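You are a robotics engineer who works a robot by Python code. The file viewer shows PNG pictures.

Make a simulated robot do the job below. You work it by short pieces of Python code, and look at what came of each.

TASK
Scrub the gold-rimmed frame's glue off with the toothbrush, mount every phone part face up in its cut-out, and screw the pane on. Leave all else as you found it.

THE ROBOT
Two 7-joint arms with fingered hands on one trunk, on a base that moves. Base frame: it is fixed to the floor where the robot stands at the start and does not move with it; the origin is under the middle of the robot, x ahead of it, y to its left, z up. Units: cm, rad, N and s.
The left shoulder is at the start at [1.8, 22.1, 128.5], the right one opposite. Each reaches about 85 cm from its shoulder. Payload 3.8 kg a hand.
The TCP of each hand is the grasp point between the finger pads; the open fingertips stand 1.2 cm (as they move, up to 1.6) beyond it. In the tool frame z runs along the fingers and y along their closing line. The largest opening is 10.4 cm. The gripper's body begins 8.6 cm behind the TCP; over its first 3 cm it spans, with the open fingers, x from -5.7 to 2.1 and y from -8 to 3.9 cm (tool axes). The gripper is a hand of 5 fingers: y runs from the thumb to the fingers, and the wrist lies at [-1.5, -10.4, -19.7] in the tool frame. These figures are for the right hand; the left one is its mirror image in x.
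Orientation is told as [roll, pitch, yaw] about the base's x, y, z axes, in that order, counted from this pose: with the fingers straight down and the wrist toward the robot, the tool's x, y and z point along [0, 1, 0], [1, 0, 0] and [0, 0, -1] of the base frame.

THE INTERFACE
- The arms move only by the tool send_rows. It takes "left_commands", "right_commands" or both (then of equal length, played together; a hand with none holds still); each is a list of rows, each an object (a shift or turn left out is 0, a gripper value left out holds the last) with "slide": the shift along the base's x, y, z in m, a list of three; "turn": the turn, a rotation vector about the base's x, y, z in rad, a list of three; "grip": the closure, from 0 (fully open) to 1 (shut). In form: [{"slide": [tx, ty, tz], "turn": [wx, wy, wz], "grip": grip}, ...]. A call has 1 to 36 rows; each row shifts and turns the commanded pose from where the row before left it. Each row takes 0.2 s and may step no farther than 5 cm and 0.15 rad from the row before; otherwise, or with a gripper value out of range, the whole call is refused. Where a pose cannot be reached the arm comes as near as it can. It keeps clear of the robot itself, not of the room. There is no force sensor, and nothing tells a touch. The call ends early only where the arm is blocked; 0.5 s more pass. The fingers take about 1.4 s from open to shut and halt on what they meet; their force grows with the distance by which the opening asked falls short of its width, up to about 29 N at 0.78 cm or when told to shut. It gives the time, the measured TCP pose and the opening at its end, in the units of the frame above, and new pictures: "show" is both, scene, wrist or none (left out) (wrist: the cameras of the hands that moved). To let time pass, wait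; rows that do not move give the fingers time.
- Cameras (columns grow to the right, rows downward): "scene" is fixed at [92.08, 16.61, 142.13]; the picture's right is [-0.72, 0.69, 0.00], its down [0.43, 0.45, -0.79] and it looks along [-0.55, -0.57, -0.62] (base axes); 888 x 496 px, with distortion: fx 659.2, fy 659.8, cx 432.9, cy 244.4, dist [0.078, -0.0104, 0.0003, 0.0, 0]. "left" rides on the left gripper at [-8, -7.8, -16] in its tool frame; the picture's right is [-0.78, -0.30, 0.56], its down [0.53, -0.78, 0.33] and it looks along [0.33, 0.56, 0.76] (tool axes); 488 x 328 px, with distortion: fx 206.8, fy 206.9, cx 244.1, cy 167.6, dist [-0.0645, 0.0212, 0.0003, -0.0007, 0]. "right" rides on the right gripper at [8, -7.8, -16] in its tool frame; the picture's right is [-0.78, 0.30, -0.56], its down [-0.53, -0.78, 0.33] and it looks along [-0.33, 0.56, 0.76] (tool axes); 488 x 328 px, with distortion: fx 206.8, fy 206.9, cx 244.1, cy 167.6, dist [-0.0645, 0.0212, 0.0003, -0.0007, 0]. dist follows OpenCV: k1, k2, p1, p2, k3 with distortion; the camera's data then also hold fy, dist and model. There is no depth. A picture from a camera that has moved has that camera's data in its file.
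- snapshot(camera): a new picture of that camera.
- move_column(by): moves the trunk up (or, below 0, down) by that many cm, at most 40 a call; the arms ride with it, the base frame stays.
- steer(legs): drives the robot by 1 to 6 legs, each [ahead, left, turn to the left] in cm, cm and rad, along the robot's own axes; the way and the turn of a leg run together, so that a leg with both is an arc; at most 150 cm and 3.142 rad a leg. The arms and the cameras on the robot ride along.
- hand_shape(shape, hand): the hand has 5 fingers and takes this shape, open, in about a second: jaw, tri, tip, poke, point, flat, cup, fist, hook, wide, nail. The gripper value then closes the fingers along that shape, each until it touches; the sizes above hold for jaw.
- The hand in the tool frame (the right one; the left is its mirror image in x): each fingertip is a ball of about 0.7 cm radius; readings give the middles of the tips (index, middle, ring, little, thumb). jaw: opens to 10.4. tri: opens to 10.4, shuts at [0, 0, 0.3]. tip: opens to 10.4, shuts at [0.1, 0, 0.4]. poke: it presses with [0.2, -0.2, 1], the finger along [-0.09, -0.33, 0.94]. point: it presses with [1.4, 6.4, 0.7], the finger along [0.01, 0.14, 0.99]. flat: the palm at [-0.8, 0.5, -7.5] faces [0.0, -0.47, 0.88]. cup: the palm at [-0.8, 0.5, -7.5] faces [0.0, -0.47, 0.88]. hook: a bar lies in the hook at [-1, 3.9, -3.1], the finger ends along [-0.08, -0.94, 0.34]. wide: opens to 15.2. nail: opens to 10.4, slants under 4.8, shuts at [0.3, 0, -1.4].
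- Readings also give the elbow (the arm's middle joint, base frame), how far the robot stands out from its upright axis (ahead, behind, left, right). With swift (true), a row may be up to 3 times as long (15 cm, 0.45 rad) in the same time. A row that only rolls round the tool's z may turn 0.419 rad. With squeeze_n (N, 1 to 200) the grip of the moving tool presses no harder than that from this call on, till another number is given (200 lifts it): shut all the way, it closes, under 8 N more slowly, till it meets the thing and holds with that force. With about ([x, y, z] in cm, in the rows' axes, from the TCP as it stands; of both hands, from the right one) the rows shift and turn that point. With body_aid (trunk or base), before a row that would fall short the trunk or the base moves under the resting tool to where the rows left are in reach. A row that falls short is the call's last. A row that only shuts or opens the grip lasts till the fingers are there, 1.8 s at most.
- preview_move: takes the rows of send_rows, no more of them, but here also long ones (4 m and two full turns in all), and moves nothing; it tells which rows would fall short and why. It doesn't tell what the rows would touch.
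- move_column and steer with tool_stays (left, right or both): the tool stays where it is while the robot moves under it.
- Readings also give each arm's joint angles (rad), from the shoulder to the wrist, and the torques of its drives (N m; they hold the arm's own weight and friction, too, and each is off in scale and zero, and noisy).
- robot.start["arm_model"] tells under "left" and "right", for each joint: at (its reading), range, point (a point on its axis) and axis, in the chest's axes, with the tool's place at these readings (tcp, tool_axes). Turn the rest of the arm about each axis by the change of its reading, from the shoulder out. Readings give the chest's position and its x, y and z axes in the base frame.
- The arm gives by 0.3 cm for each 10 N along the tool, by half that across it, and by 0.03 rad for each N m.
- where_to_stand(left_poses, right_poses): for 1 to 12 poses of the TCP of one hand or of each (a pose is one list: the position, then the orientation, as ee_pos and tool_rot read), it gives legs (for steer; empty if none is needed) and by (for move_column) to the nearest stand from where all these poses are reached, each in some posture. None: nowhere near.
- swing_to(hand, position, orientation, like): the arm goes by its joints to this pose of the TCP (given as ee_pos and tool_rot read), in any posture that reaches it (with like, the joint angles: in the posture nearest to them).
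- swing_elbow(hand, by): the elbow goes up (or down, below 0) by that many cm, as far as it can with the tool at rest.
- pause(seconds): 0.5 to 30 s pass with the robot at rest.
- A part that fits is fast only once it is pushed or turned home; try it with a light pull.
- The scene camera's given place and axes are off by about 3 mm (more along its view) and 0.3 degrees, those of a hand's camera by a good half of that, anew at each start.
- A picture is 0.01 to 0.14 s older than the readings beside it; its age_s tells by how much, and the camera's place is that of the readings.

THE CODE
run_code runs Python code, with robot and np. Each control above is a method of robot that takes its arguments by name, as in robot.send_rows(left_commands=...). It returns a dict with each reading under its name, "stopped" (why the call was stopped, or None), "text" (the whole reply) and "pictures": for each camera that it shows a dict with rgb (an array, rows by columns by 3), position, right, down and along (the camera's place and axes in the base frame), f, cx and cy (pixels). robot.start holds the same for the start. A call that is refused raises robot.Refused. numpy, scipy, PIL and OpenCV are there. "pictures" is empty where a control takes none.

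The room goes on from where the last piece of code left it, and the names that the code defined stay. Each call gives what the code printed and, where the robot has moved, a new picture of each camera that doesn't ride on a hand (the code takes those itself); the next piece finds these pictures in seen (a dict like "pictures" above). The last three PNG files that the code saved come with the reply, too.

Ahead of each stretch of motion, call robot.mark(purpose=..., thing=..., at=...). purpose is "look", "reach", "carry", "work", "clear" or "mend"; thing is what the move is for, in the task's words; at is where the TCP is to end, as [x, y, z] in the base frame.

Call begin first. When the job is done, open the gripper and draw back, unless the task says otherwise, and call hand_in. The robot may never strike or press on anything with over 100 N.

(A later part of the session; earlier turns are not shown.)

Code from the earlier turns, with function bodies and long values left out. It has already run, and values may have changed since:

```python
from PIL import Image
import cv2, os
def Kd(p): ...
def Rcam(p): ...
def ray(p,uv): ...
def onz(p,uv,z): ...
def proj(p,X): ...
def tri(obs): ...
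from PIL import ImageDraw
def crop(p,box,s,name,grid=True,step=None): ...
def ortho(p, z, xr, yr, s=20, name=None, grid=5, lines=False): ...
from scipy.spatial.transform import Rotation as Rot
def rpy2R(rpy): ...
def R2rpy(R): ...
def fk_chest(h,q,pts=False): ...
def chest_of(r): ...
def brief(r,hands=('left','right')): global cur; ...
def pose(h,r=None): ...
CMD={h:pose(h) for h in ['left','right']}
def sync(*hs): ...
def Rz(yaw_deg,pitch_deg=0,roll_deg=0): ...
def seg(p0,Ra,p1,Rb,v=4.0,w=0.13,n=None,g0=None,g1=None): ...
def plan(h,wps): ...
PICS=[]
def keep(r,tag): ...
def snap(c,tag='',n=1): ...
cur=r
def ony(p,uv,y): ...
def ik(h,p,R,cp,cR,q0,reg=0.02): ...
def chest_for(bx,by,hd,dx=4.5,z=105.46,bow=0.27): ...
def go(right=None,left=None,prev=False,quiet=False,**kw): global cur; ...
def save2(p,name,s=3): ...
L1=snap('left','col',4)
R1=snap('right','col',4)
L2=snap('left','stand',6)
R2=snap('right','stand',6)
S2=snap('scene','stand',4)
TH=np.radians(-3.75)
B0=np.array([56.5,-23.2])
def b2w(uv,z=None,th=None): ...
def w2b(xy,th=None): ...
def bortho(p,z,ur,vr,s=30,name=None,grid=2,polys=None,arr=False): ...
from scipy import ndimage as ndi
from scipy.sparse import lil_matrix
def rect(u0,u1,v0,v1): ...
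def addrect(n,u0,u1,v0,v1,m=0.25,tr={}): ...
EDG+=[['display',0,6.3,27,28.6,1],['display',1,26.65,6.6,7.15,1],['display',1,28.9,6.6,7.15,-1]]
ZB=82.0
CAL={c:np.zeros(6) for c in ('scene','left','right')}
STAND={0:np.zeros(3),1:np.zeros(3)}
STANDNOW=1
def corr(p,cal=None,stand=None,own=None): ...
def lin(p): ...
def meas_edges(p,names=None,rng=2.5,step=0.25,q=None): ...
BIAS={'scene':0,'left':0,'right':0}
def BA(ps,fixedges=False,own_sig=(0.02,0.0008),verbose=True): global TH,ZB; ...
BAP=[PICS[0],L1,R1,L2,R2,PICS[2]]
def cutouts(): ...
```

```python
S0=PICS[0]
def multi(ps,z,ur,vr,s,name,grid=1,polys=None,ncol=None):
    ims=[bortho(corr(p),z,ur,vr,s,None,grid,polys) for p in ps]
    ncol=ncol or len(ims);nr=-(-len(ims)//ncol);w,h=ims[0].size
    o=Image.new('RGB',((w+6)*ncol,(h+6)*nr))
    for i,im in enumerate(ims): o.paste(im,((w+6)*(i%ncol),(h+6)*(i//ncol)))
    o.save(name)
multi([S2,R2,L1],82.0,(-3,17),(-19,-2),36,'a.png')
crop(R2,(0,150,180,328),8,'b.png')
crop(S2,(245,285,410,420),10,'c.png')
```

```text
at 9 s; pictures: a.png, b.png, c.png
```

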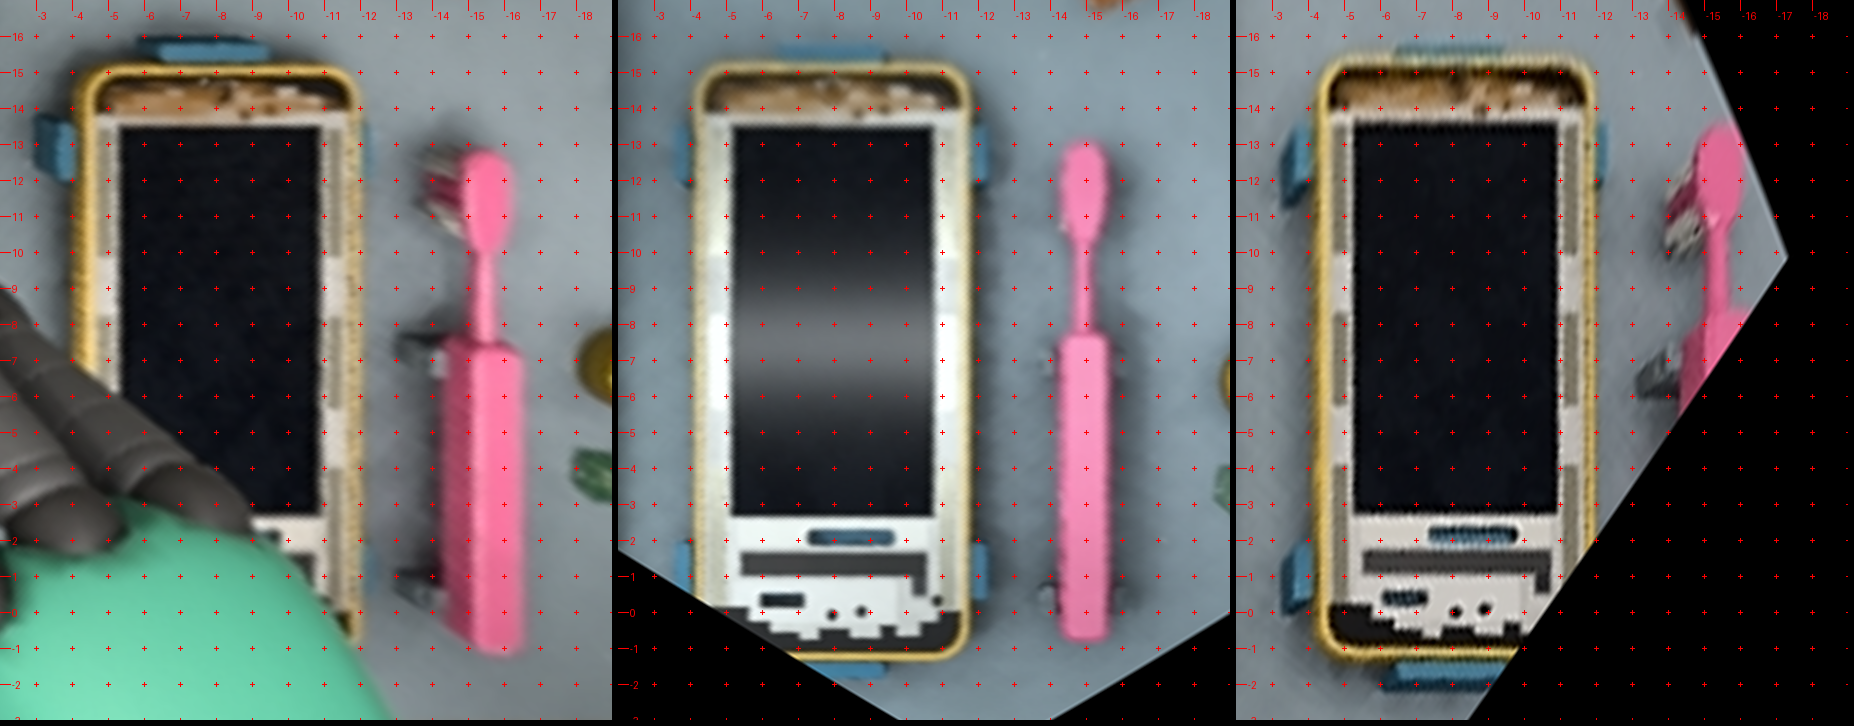

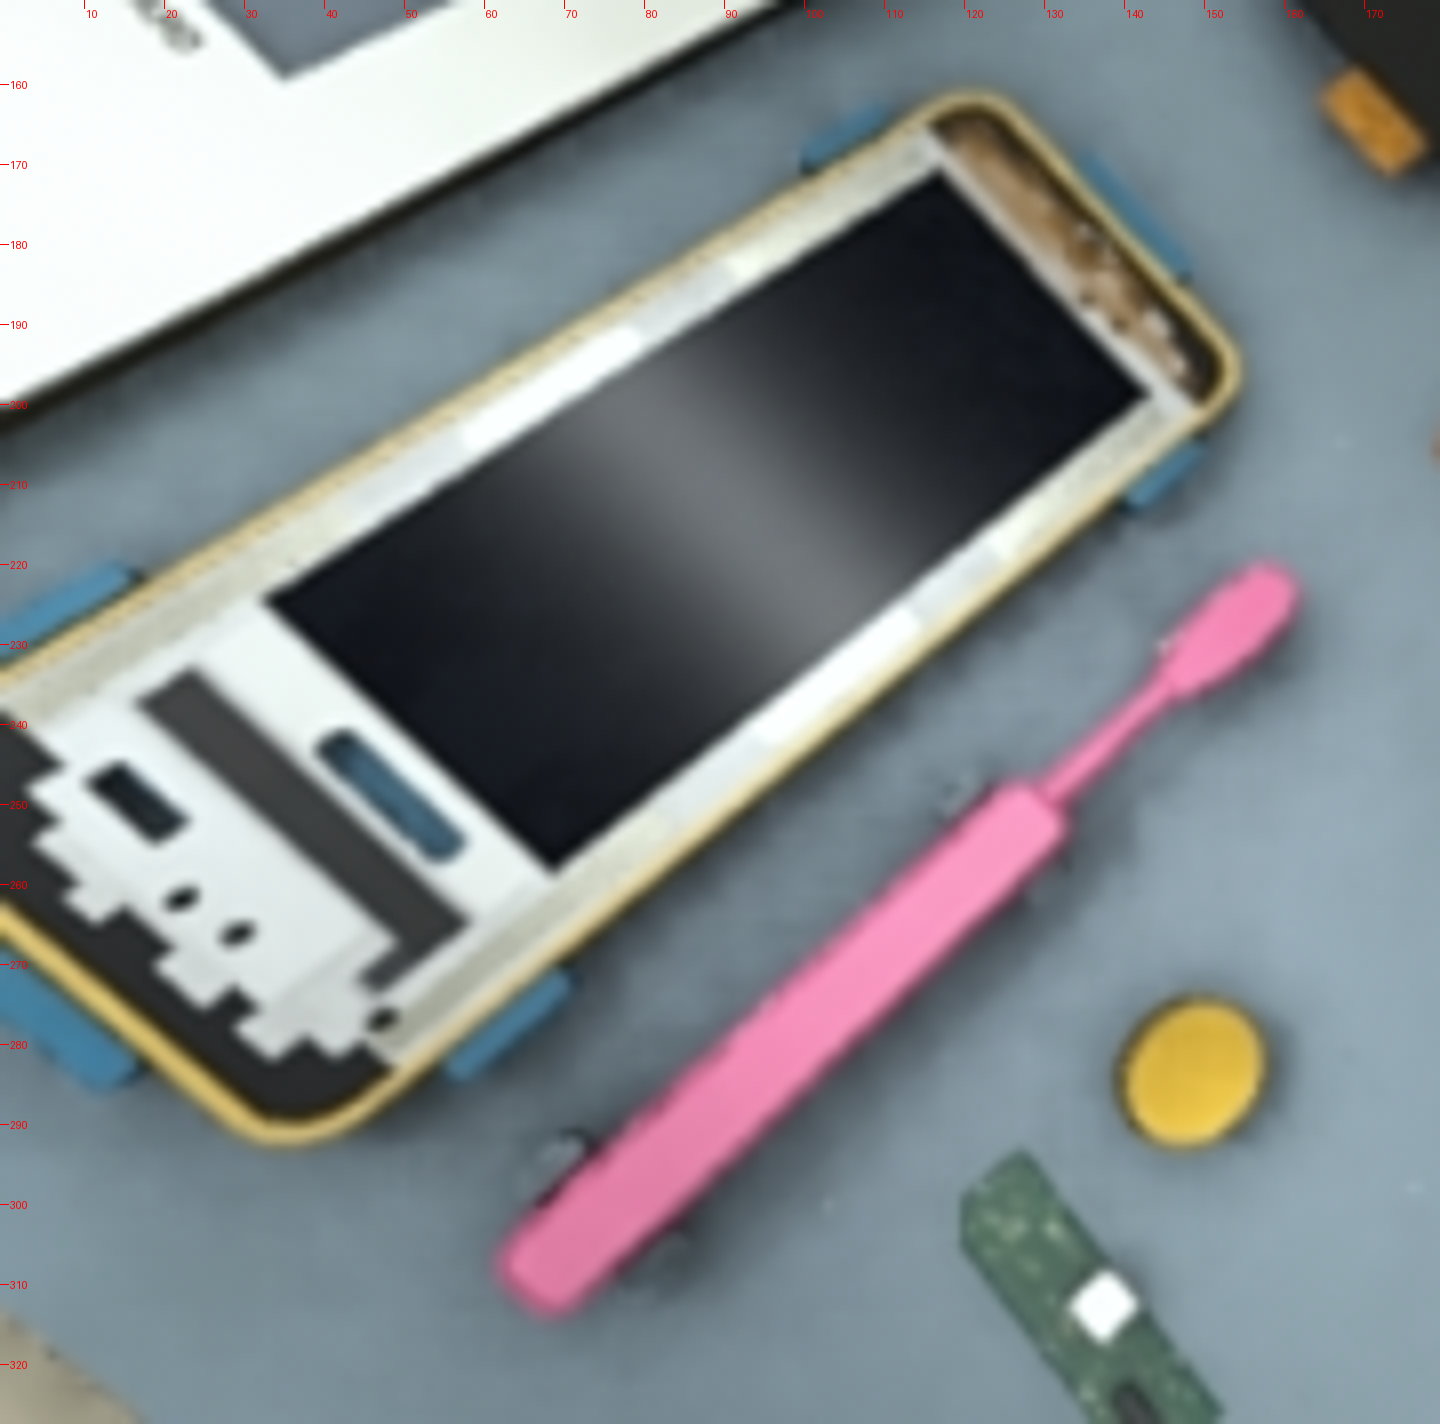

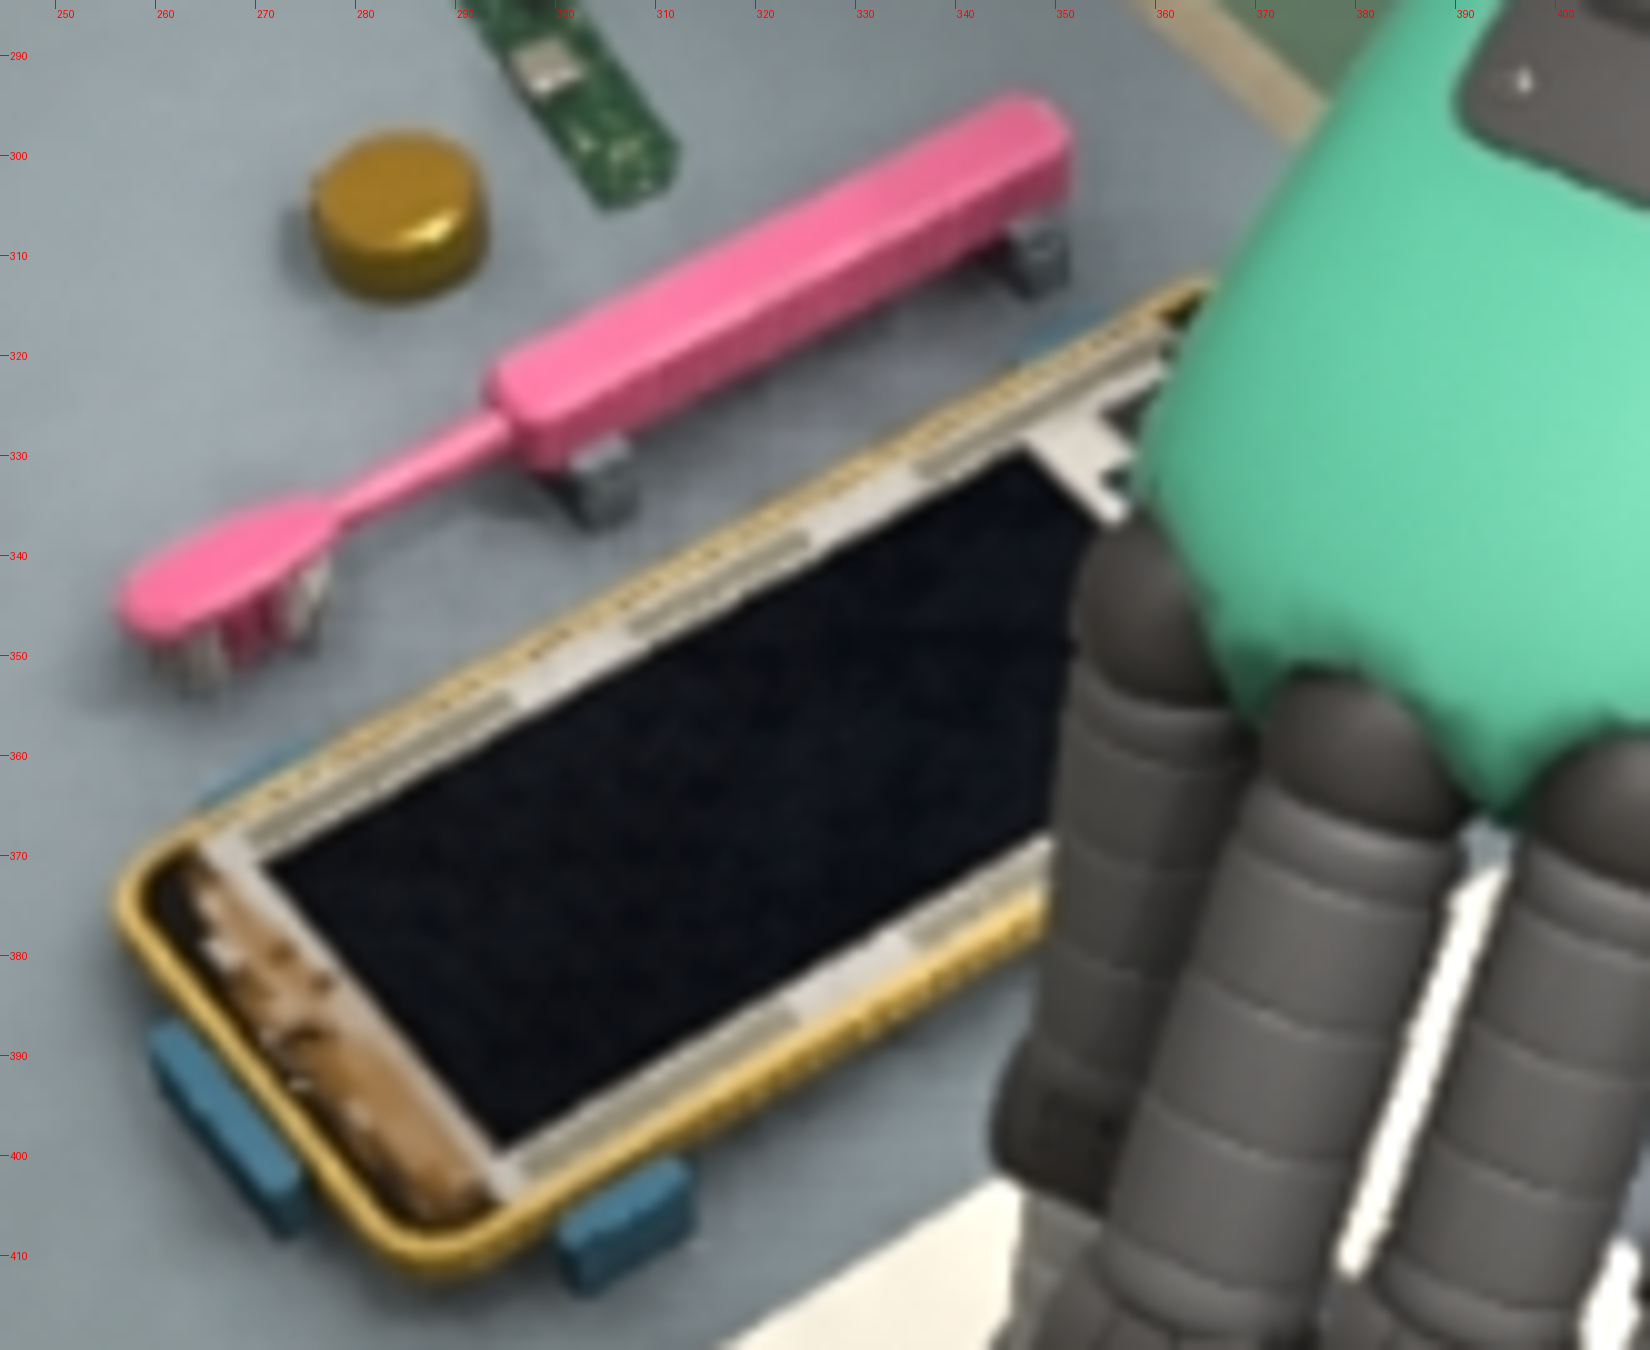

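```python
def T(*obs):
    X,e=tri([(corr(p),uv) for p,uv in obs]); return X,w2b(X),e
print('head top',T((S2,(267,340.5)),(R2,(153.3,228))))
print('handle far',T((S2,(297,323.7)),(R2,(128.5,251))))
print('handle near',T((S2,(347.5,296.5)),(R2,(67.5,308.5))))
print('speck1',T((S0,(314.5,282.3)),(R2,(103,300))))
print('speck2',T((S0,(279,261)),(R2,(176,298))))
print('black c',T((S2,(294.5,399.5)),(R2,(117,170.5))),T((S2,(270.3,371)),(R2,(143,198.7))),T((S2,(347,329.2)),(R2,(68.6,258.6))))
print('nut top',T((S2,(284,303.7)),(R2,(148.7,283.3))))
print('port chip',T((S2,(299,291)),(R2,(137.4,312.6))))
multi([S2,R2,L1],83.0,(-3,17),(-19,-10),50,'a.png')
print(robot.preview_move(right_commands=plan('right',[dict(p=[59,-37.8,88],R=Rz(85.7)),dict(p=[59,-37.8,82.5])])[0])['text'])
```

```text
head top (array([ 66.94 , -38.957,  82.669]), array([ 11.595, -14.927]), [0.05, 0.05])
handle far (array([ 62.77 , -38.59 ,  82.931]), array([  7.409, -14.875]), [0.03, 0.03])
handle near (array([ 55.093, -38.051,  83.047]), array([ -0.286, -14.915]), [0.05, 0.05])
speck1 (array([ 58.003, -40.137,  86.111]), array([  2.772, -16.776]), [0.46, 0.46])
speck2 (array([ 61.112, -45.109,  88.549]), array([  6.247, -21.5  ]), [0.76, 0.76])
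black c (array([ 69.562, -29.434,  82.164]), array([13.494, -5.234]), [0.02, 0.02]) (array([ 69.147, -34.94 ,  82.13 ]), array([ 13.494, -10.756]), [0.06, 0.06]) (array([ 58.37 , -34.134,  82.08 ]), array([  2.686, -10.762]), [0.03, 0.03])
nut top (array([ 61.435, -43.582,  82.158]), array([  6.454, -19.953]), [0.06, 0.06])
port chip (array([ 58.202, -44.955,  81.503]), array([  3.333, -21.565]), [0.05, 0.05])
every row is in reach
right fingertips at the last pose, as now bent (base frame): [[58.9, -32.1, 82.2], [60.6, -32.1, 82.1], [62.3, -32.3, 82.5], [63.8, -32.6, 84.4], [58.7, -43.8, 82.3]]
at 9 s; pictures: scene, a.png
```

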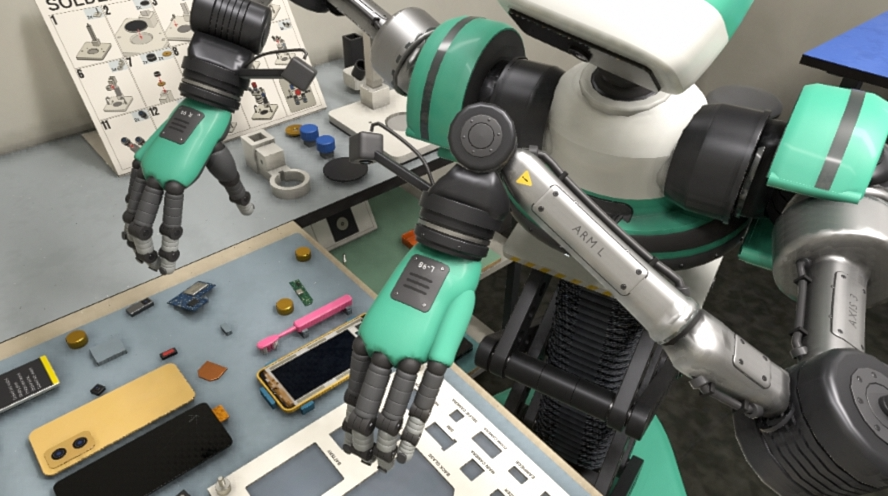

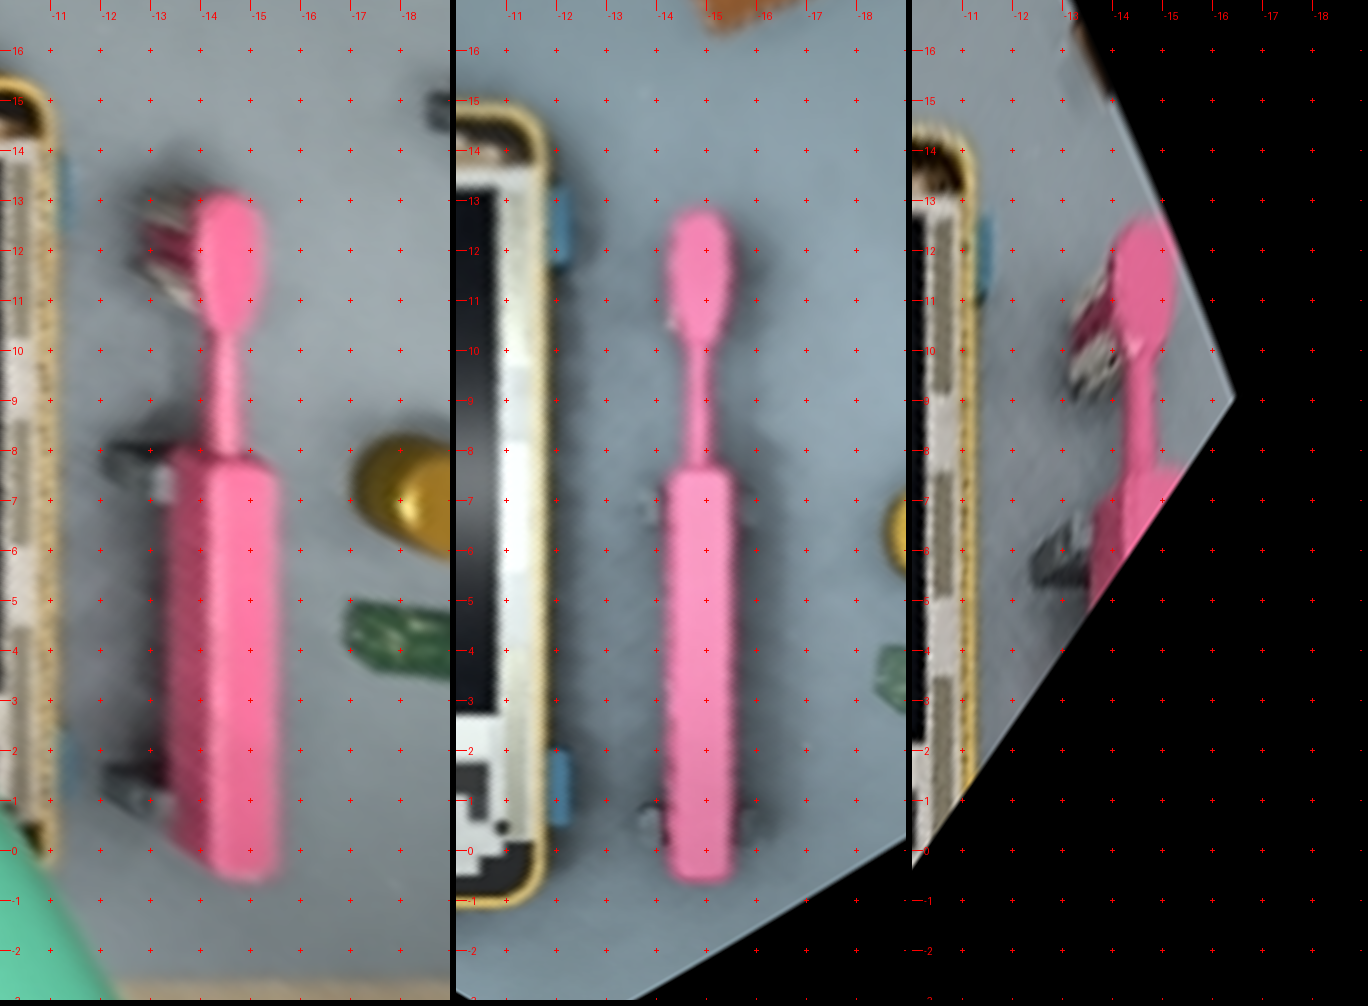

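```python
def keep(r,tag):
    for c,p in (r.get('pictures') or {}).items():
        p=dict(p);p['cam']=c;p['tag']=tag;p['t']=cur.get('t');p['stand']=STANDNOW
        if c!='scene':
            p['tcp']=pose(c,cur);p['tips']=np.array(cur[c+'_fingertips'])
        PICS.append(p)
YAW=np.degrees(TH)
def G(op): return float(np.clip(1-op/10.4,0,1))
gb=b2w([4.3,-14.9],82.95)
robot.mark(purpose='reach',thing='toothbrush',at=list(map(float,gb)))
go(right=[dict(p=gb+[0,0,5.5],R=Rz(YAW+90),g0=0,g=G(3.6))])
print(cur['right_fingertips'])
R3=snap('right','prebrush',6);S3=snap('scene','prebrush',3)
crop(R3,(0,0,488,328),3.4,'a.png')
```

```text
right t 11.5 pos [ 59.86 -38.45  88.23] err [ 0.19 -0.07 -0.22] rpy [-0.3  0.  85.8] open 3.8 elbow [34.15, -68.76, 109.85] q [1.349, 1.955, -1.025, 2.391, 2.251, -1.056, -0.916] chest [24.53, -19.49, 105.45]
[[0.57, 2.45, 0.4], [-1.06, 2.48, 0.43], [-2.59, 2.59, 0.04], [-4.35, 4.3, -1.23], [0.06, -2.63, 0.32]]
at 12 s; pictures: scene, a.png
```

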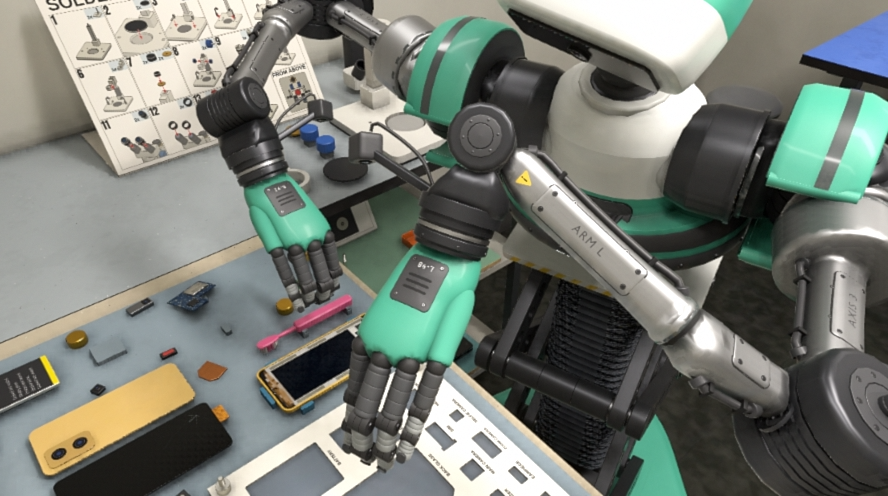

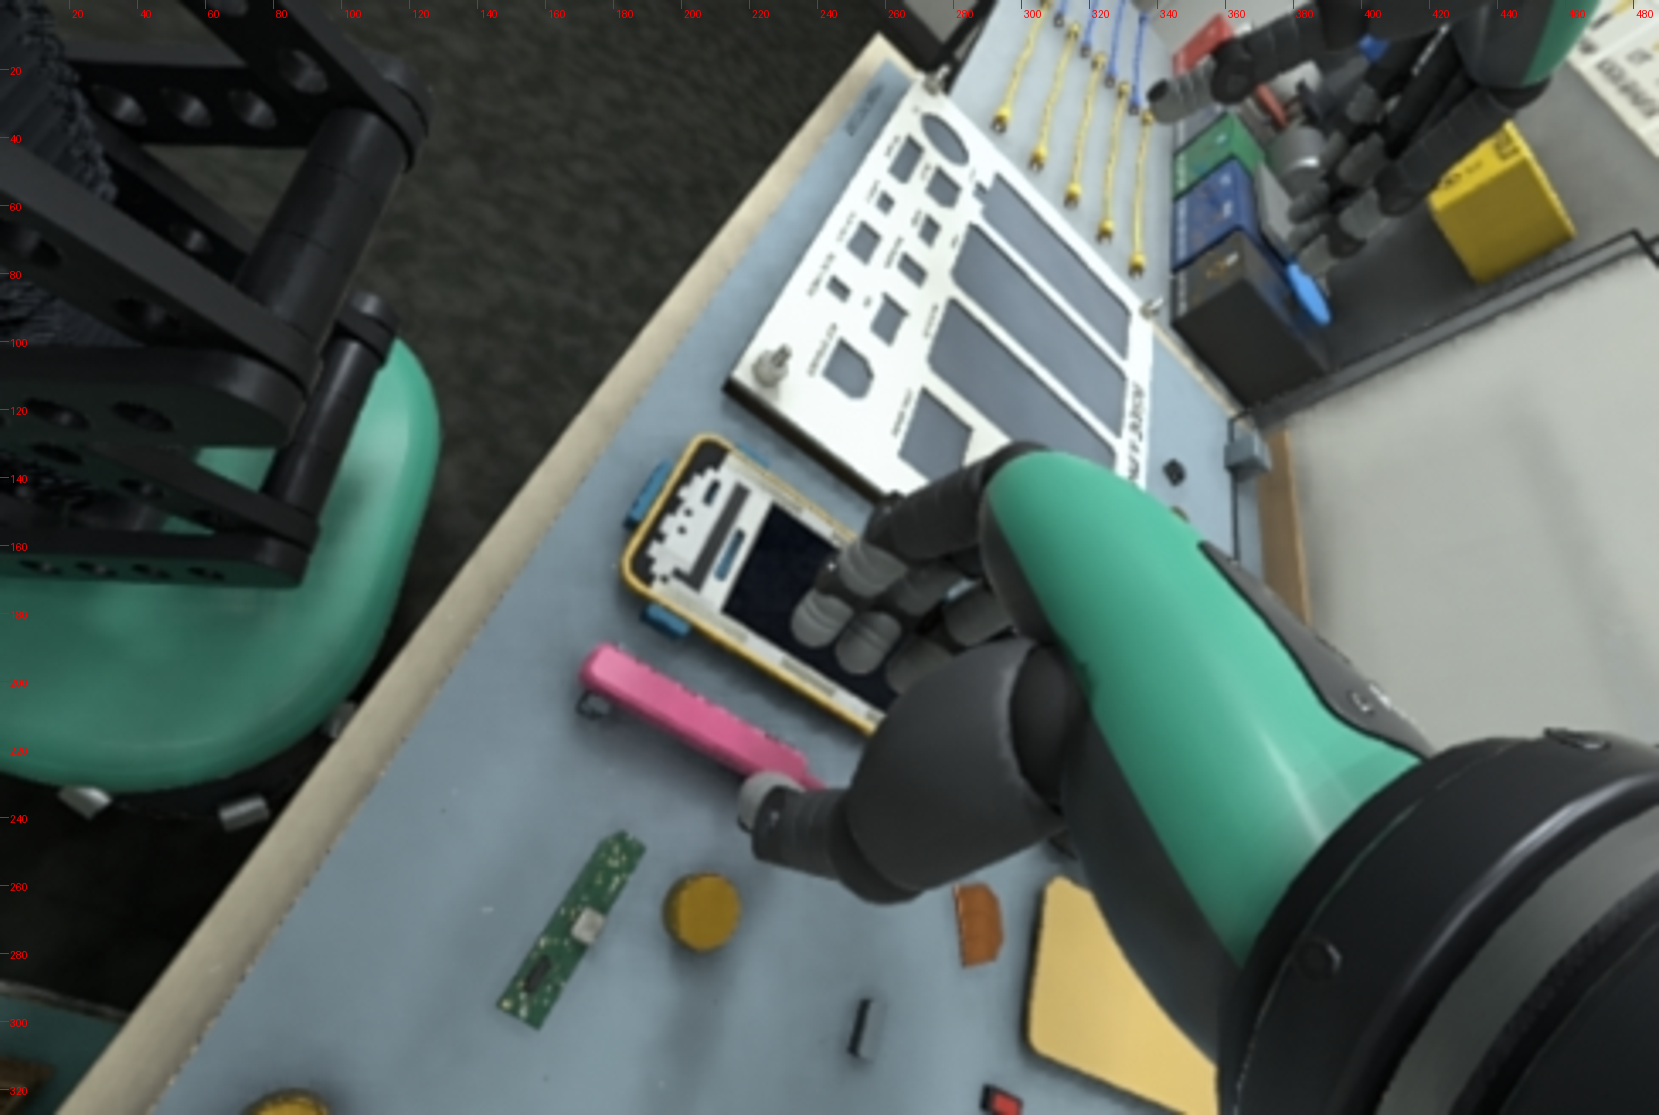

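```python
def addBA(p,names=None,verbose=True):
    p['E']=meas_edges(p,names,rng=3)
    BAP.append(p);BA(BAP,verbose=False)
    p['E']=meas_edges(p,names,rng=1.5);BA(BAP,verbose=verbose)
addBA(R3)
print('handle near',T((S2,(347.5,296.5)),(R2,(67.5,308.5))))
print('handle far',T((S2,(297,323.7)),(R2,(128.5,251))))
print('speck',T((S0,(314.5,282.3)),(R3,(143,267))))
print('port chip',T((S2,(299,291)),(R2,(137.4,312.6)),(R3,(172.7,271.7))))
print('nut top',T((S2,(284,303.7)),(R2,(148.7,283.3)),(R3,(207.5,268.5))))
multi([S2,R2,R3],83.05,(-3,14),(-25,-10),40,'a.png')
def overlay(p,pts,box,s,name,rad=None):
    im=crop(p,box,s,name);d=ImageDraw.Draw(im);q=corr(p)
    for X in pts:
        u=proj(q,X);x,y=(u-box[:2]+.5)*s
        d.ellipse([x-2,y-2,x+2,y+2],fill=(0,255,0))
        if rad:
            rr=rad*q['f']/np.linalg.norm(X-q['position'])*s;d.ellipse([x-rr,y-rr,x+rr,y+rr],outline=(0,255,0))
    im.save(name)
def tipsw(h,r=None):
    r=r or cur;p,R=pose(h,r);return p+np.array(r[h+'_fingertips'])@R.T
overlay(R3,tipsw('right'),(200,150,300,270),10,'b.png',.7)
overlay(S3,tipsw('right'),(270,250,360,330),12,'c.png',.7)
```

```text
ZB 82.301+-0.138 TH -4.272 bias {'scene': 0.29, 'left': 0.12, 'right': 0.21} stand {0: array([-0.153,  0.011,  0.001]), 1: array([0., 0., 0.])}
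scene [-0.362 -0.205 -0.259] [0.215 0.167 0.017] sd [0.204 0.169 0.185]
left [-0.162 -0.033  0.177] [0.068 0.088 0.104] sd [0.091 0.071 0.1  ]
right [ 0.196 -0.082  0.178] [-0.004 -0.068  0.098] sd [0.077 0.058 0.095]
scene start 248 rms px 0.06 [ 0. -0.  0.] [-0.002  0.005 -0.003]
left col 513 rms px 0.10 [ 0.005 -0.021 -0.014] [-0.047  0.013  0.022]
right col 429 rms px 0.07 [-0.011  0.042 -0.007] [0.087 0.056 0.076]
left stand 459 rms px 0.12 [-0.008  0.022  0.014] [ 0.042  0.003 -0.032]
right stand 172 rms px 0.10 [ 0.012 -0.025 -0.007] [-0.037 -0.008  0.004]
right start 236 rms px 0.09 [ 0.006 -0.022  0.006] [-0.017 -0.021 -0.1  ]
right prebrush 323 rms px 0.08 [-0.004  0.003  0.008] [ 0.029 -0.022  0.016]
handle near (array([ 55.285, -38.062,  82.995]), array([ -0.105, -14.911]), [0.05, 0.05])
handle far (array([ 62.974, -38.595,  82.882]), array([  7.603, -14.87 ]), [0.02, 0.02])
speck (array([ 55.567, -45.455,  81.004]), array([  0.727, -22.263]), [0.01, 0.01])
port chip (array([ 58.383, -45.036,  81.373]), array([  3.504, -21.635]), [0.04, 0.07, 0.03])
nut top (array([ 61.636, -43.711,  81.994]), array([  6.649, -20.071]), [0.02, 0.12, 0.1])
at 12 s; pictures: a.png, b.png, c.png
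```

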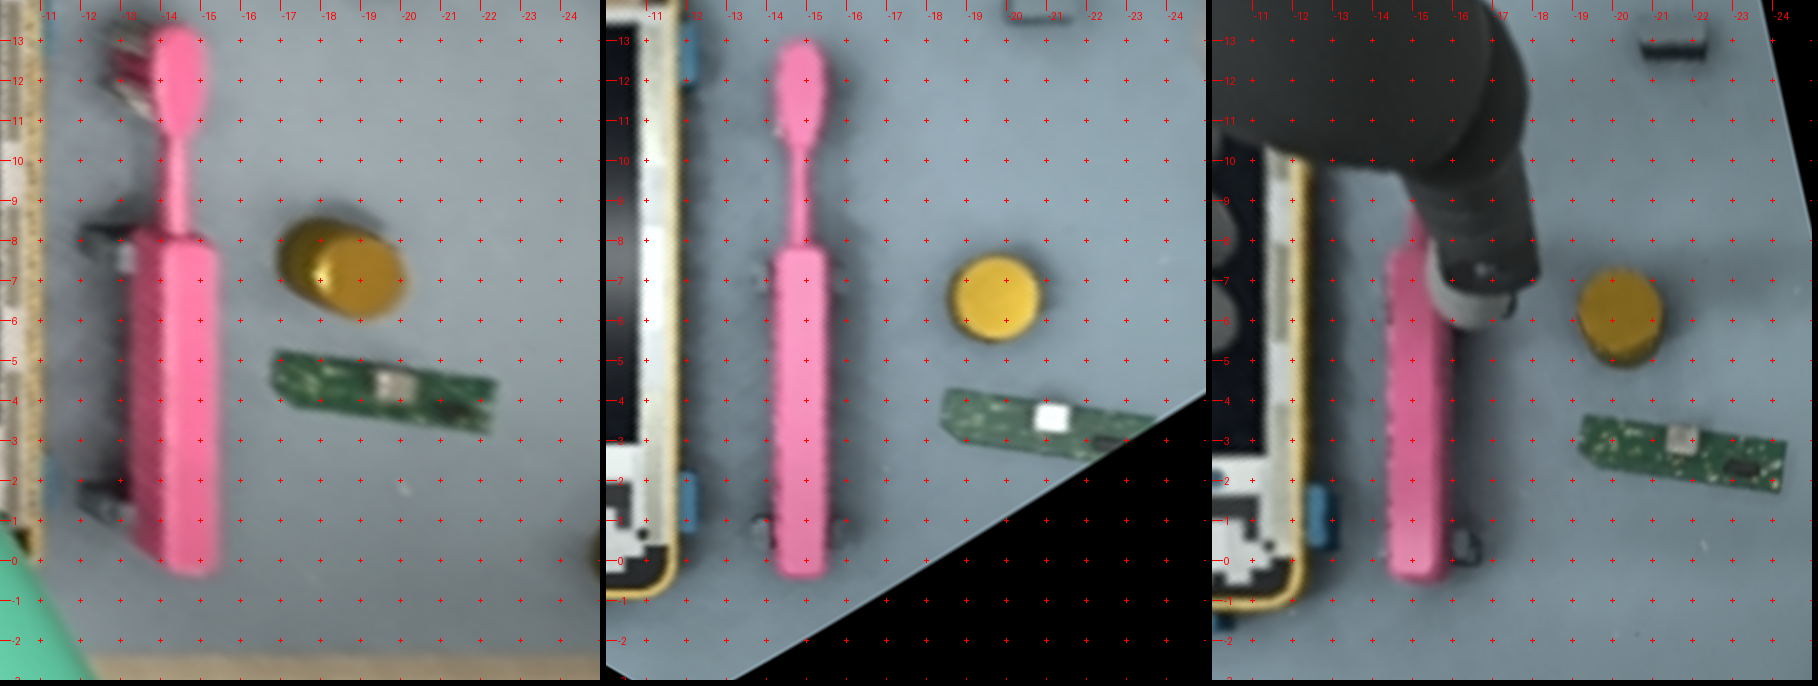

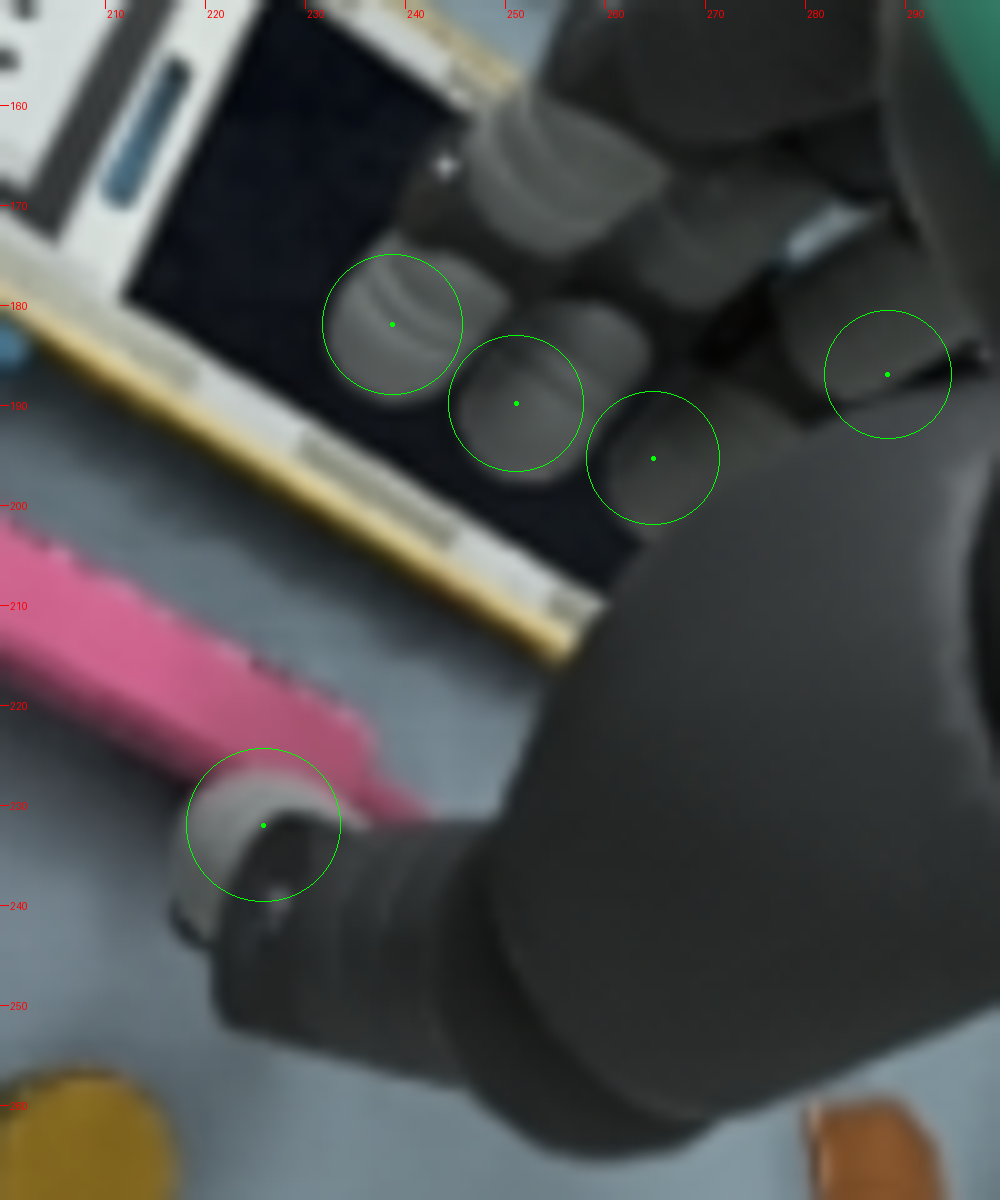

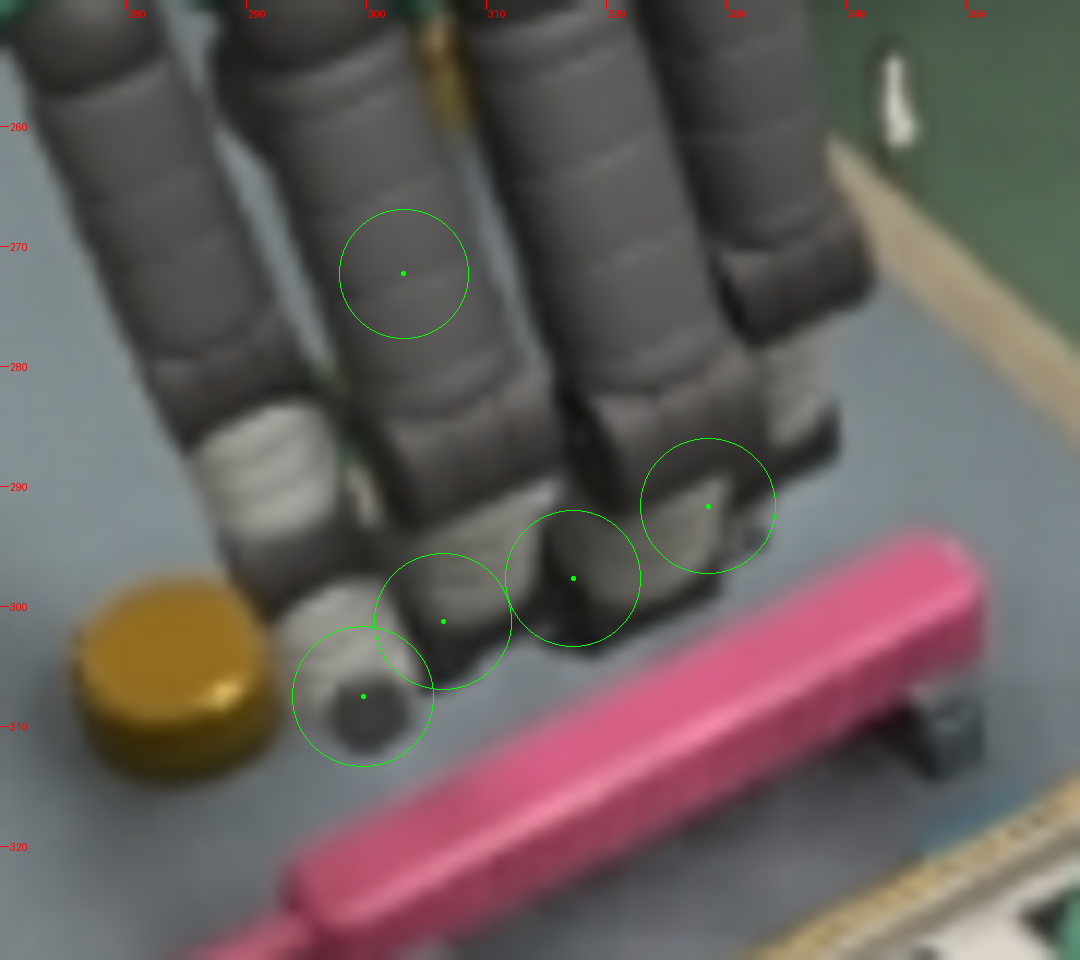

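```python
def off(h): return pose(h)[0]-CMD[h][0]
def offR(h): return pose(h)[1]@CMD[h][1].T
YAW=np.degrees(TH)
gb=b2w([4.5,-14.9],82.9)
o=off('right')
go(right=[dict(p=gb-o+[0,0,2],g0=G(3.6),g=G(2.4),v=2),dict(p=gb-o,v=1)])
print('target',gb)
r=robot.send_rows(right_commands=[{'grip':1.0}],squeeze_n=200);cur=r
print(r['right_opening'],r['right_fingertips'],r['right_ee_pos'],r['right_joint torques'])
R4=snap('right','brushgrip',4);S4=snap('scene','brushgrip',3)
crop(R4,(150,130,330,290),7,'a.png');crop(S4,(245,270,410,420),7,'b.png')
```

```text
right t 12.9 pos [ 59.9  -38.56  82.98] err [ 0.21 -0.24 -0.14] rpy [-0.2  0.  85.8] open 2.38 elbow [35.03, -68.59, 109.85] q [1.265, 1.932, -1.141, 2.396, 2.155, -0.916, -0.979] chest [24.52, -19.5, 105.45]
target [ 59.878 -38.394  82.9  ]
0.82 [[0.49, 0.99, 0.44], [-1.12, 1.12, 0.41], [-2.78, 1.14, -0.02], [-4.34, 0.77, -1.12], [0.02, -1.07, 0.22]] [59.9, -38.53, 83.02] [2.38, 5.84, 5.99, -1.02, 0.14, 0.36, 0.0]
at 14 s; pictures: scene, a.png, b.png
```

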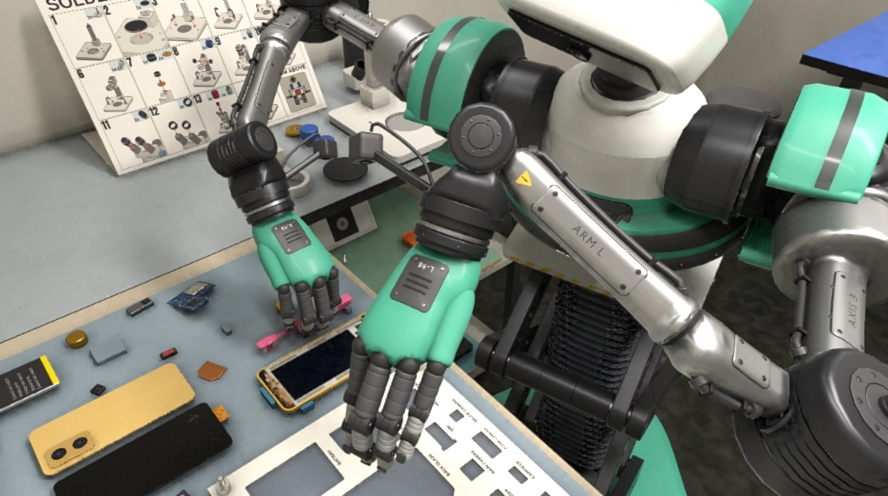

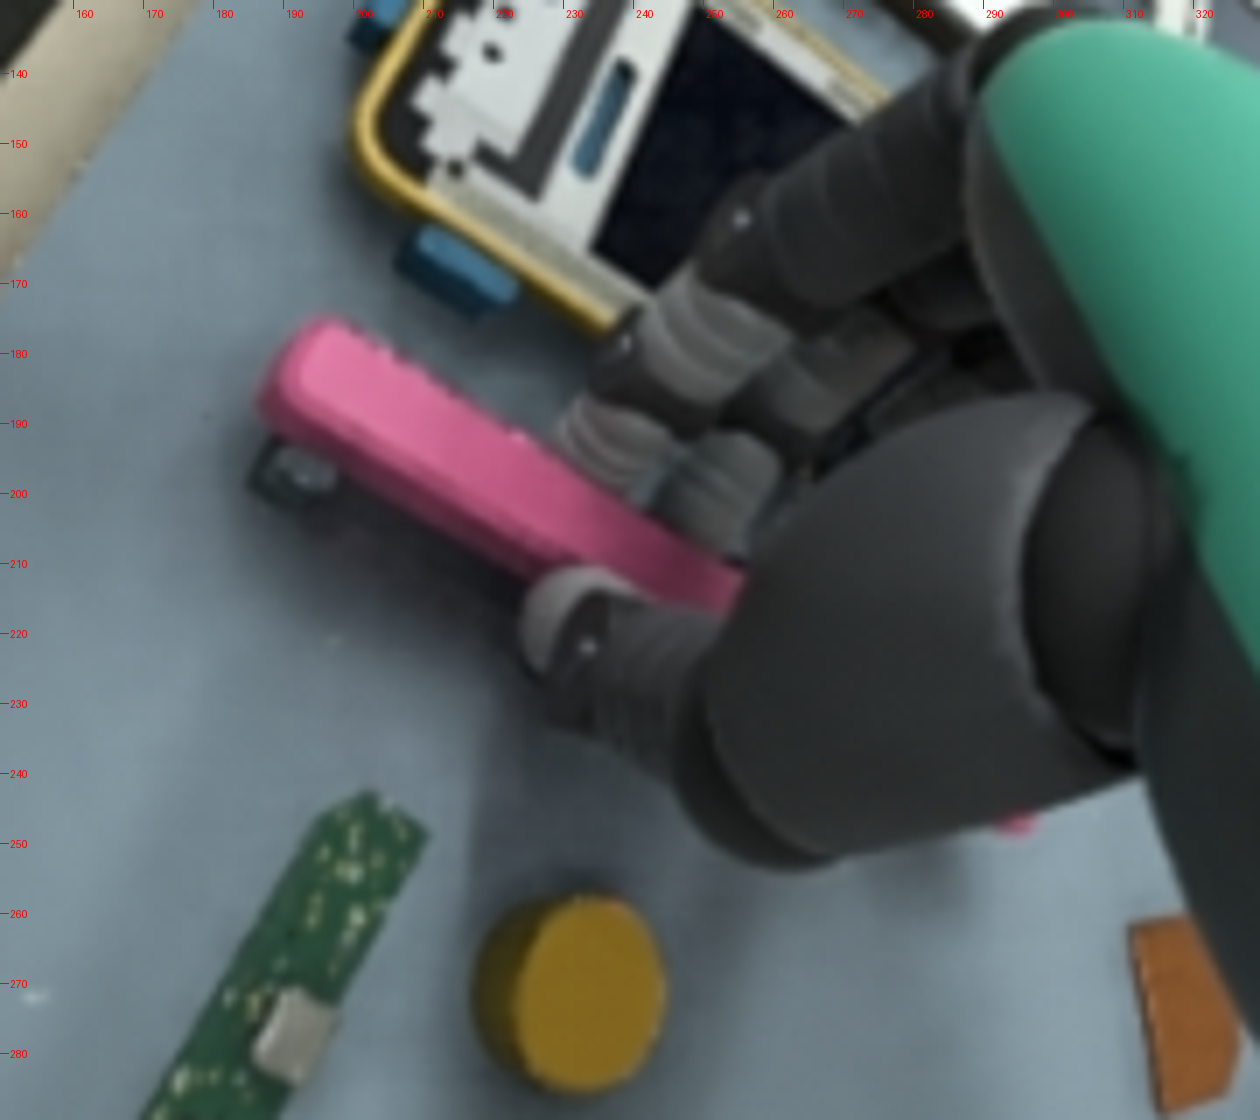

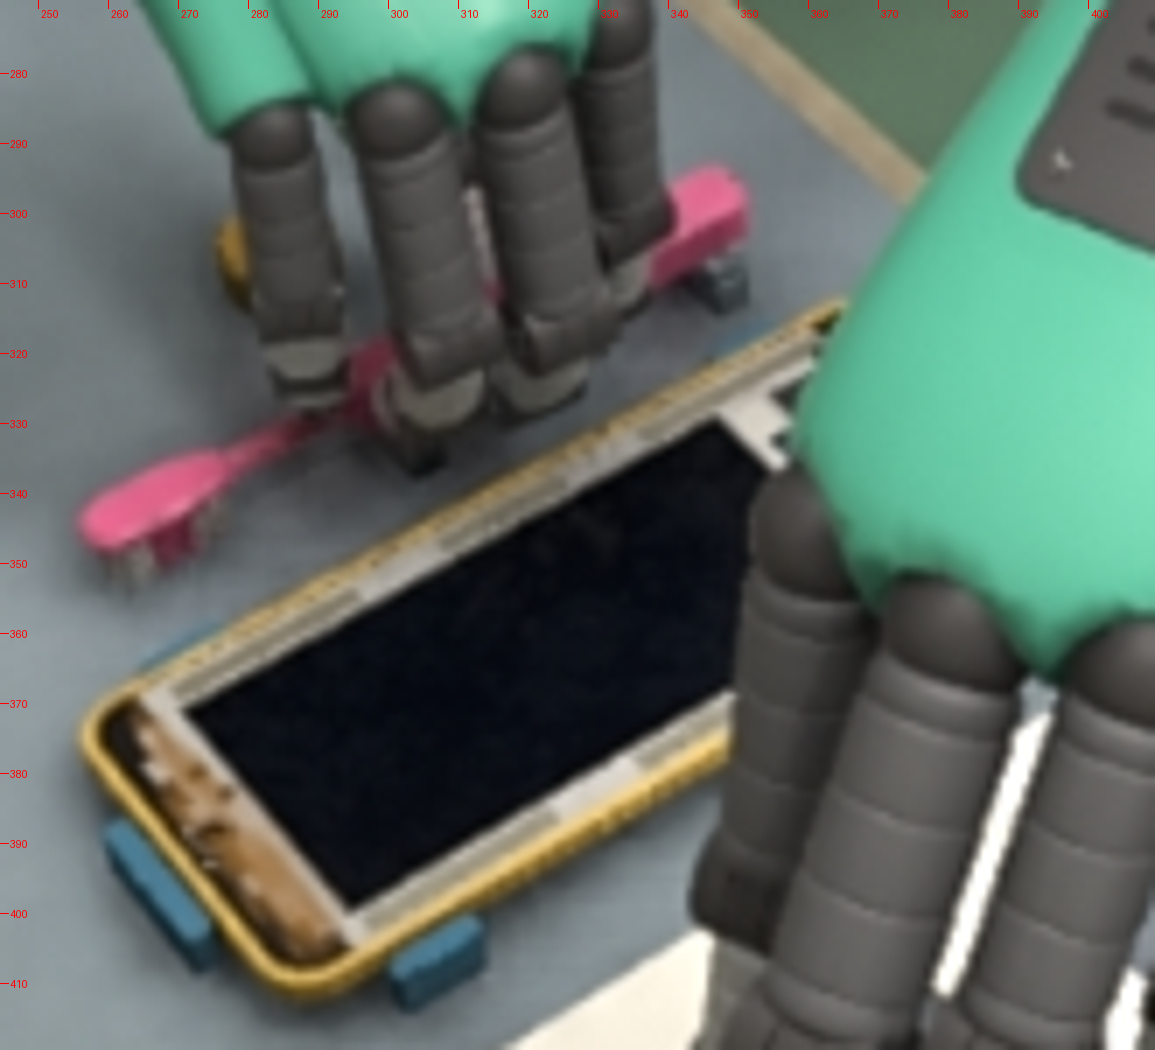

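```python
BRUSH_HOME=(pose('right')[0].copy(),pose('right')[1].copy(),CMD['right'])
o=off('right')
tb=b2w([7.0,-10.2],84.9)
robot.mark(purpose='carry',thing='toothbrush',at=list(map(float,tb)))
p=CMD['right'][0]
go(right=[dict(p=p+[0,0,1.0],v=1),dict(p=p+[0.3,0.6,2.2],v=1.5),dict(p=tb-o,v=2)])
print(cur['right_fingertips'],cur['right_joint torques'],w2b(pose('right')[0]))
S5=snap('scene','brushhover',6);L5=snap('left','brushhover',4);R5=snap('right','brushhover',4)
crop(S5,(245,310,365,420),10,'a.png');crop(R5,(150,130,330,290),7,'b.png')
multi([S2,R2,L1,L2],82.1,(11,17),(-13,-3),70,'c.png',ncol=2)
```

```text
right t 15.6 pos [ 62.68 -33.84  84.96] err [ 0.17 -0.15 -0.04] rpy [-0.1  0.  85.6] open 0.52 elbow [40.7, -68.38, 106.46] q [1.246, 1.703, -0.993, 2.339, 2.023, -0.99, -0.723] chest [24.52, -19.49, 105.45]
[[0.59, 1.14, 0.51], [-1.12, 1.12, 0.41], [-2.69, 0.97, -0.01], [-4.34, 0.77, -1.12], [0.06, -1.04, 0.19]] [5.3, 5.73, 6.6, 0.03, 0.46, 0.69, -0.04] [  6.955 -10.15 ]
at 16 s; pictures: scene, a.png, b.png, c.png
```

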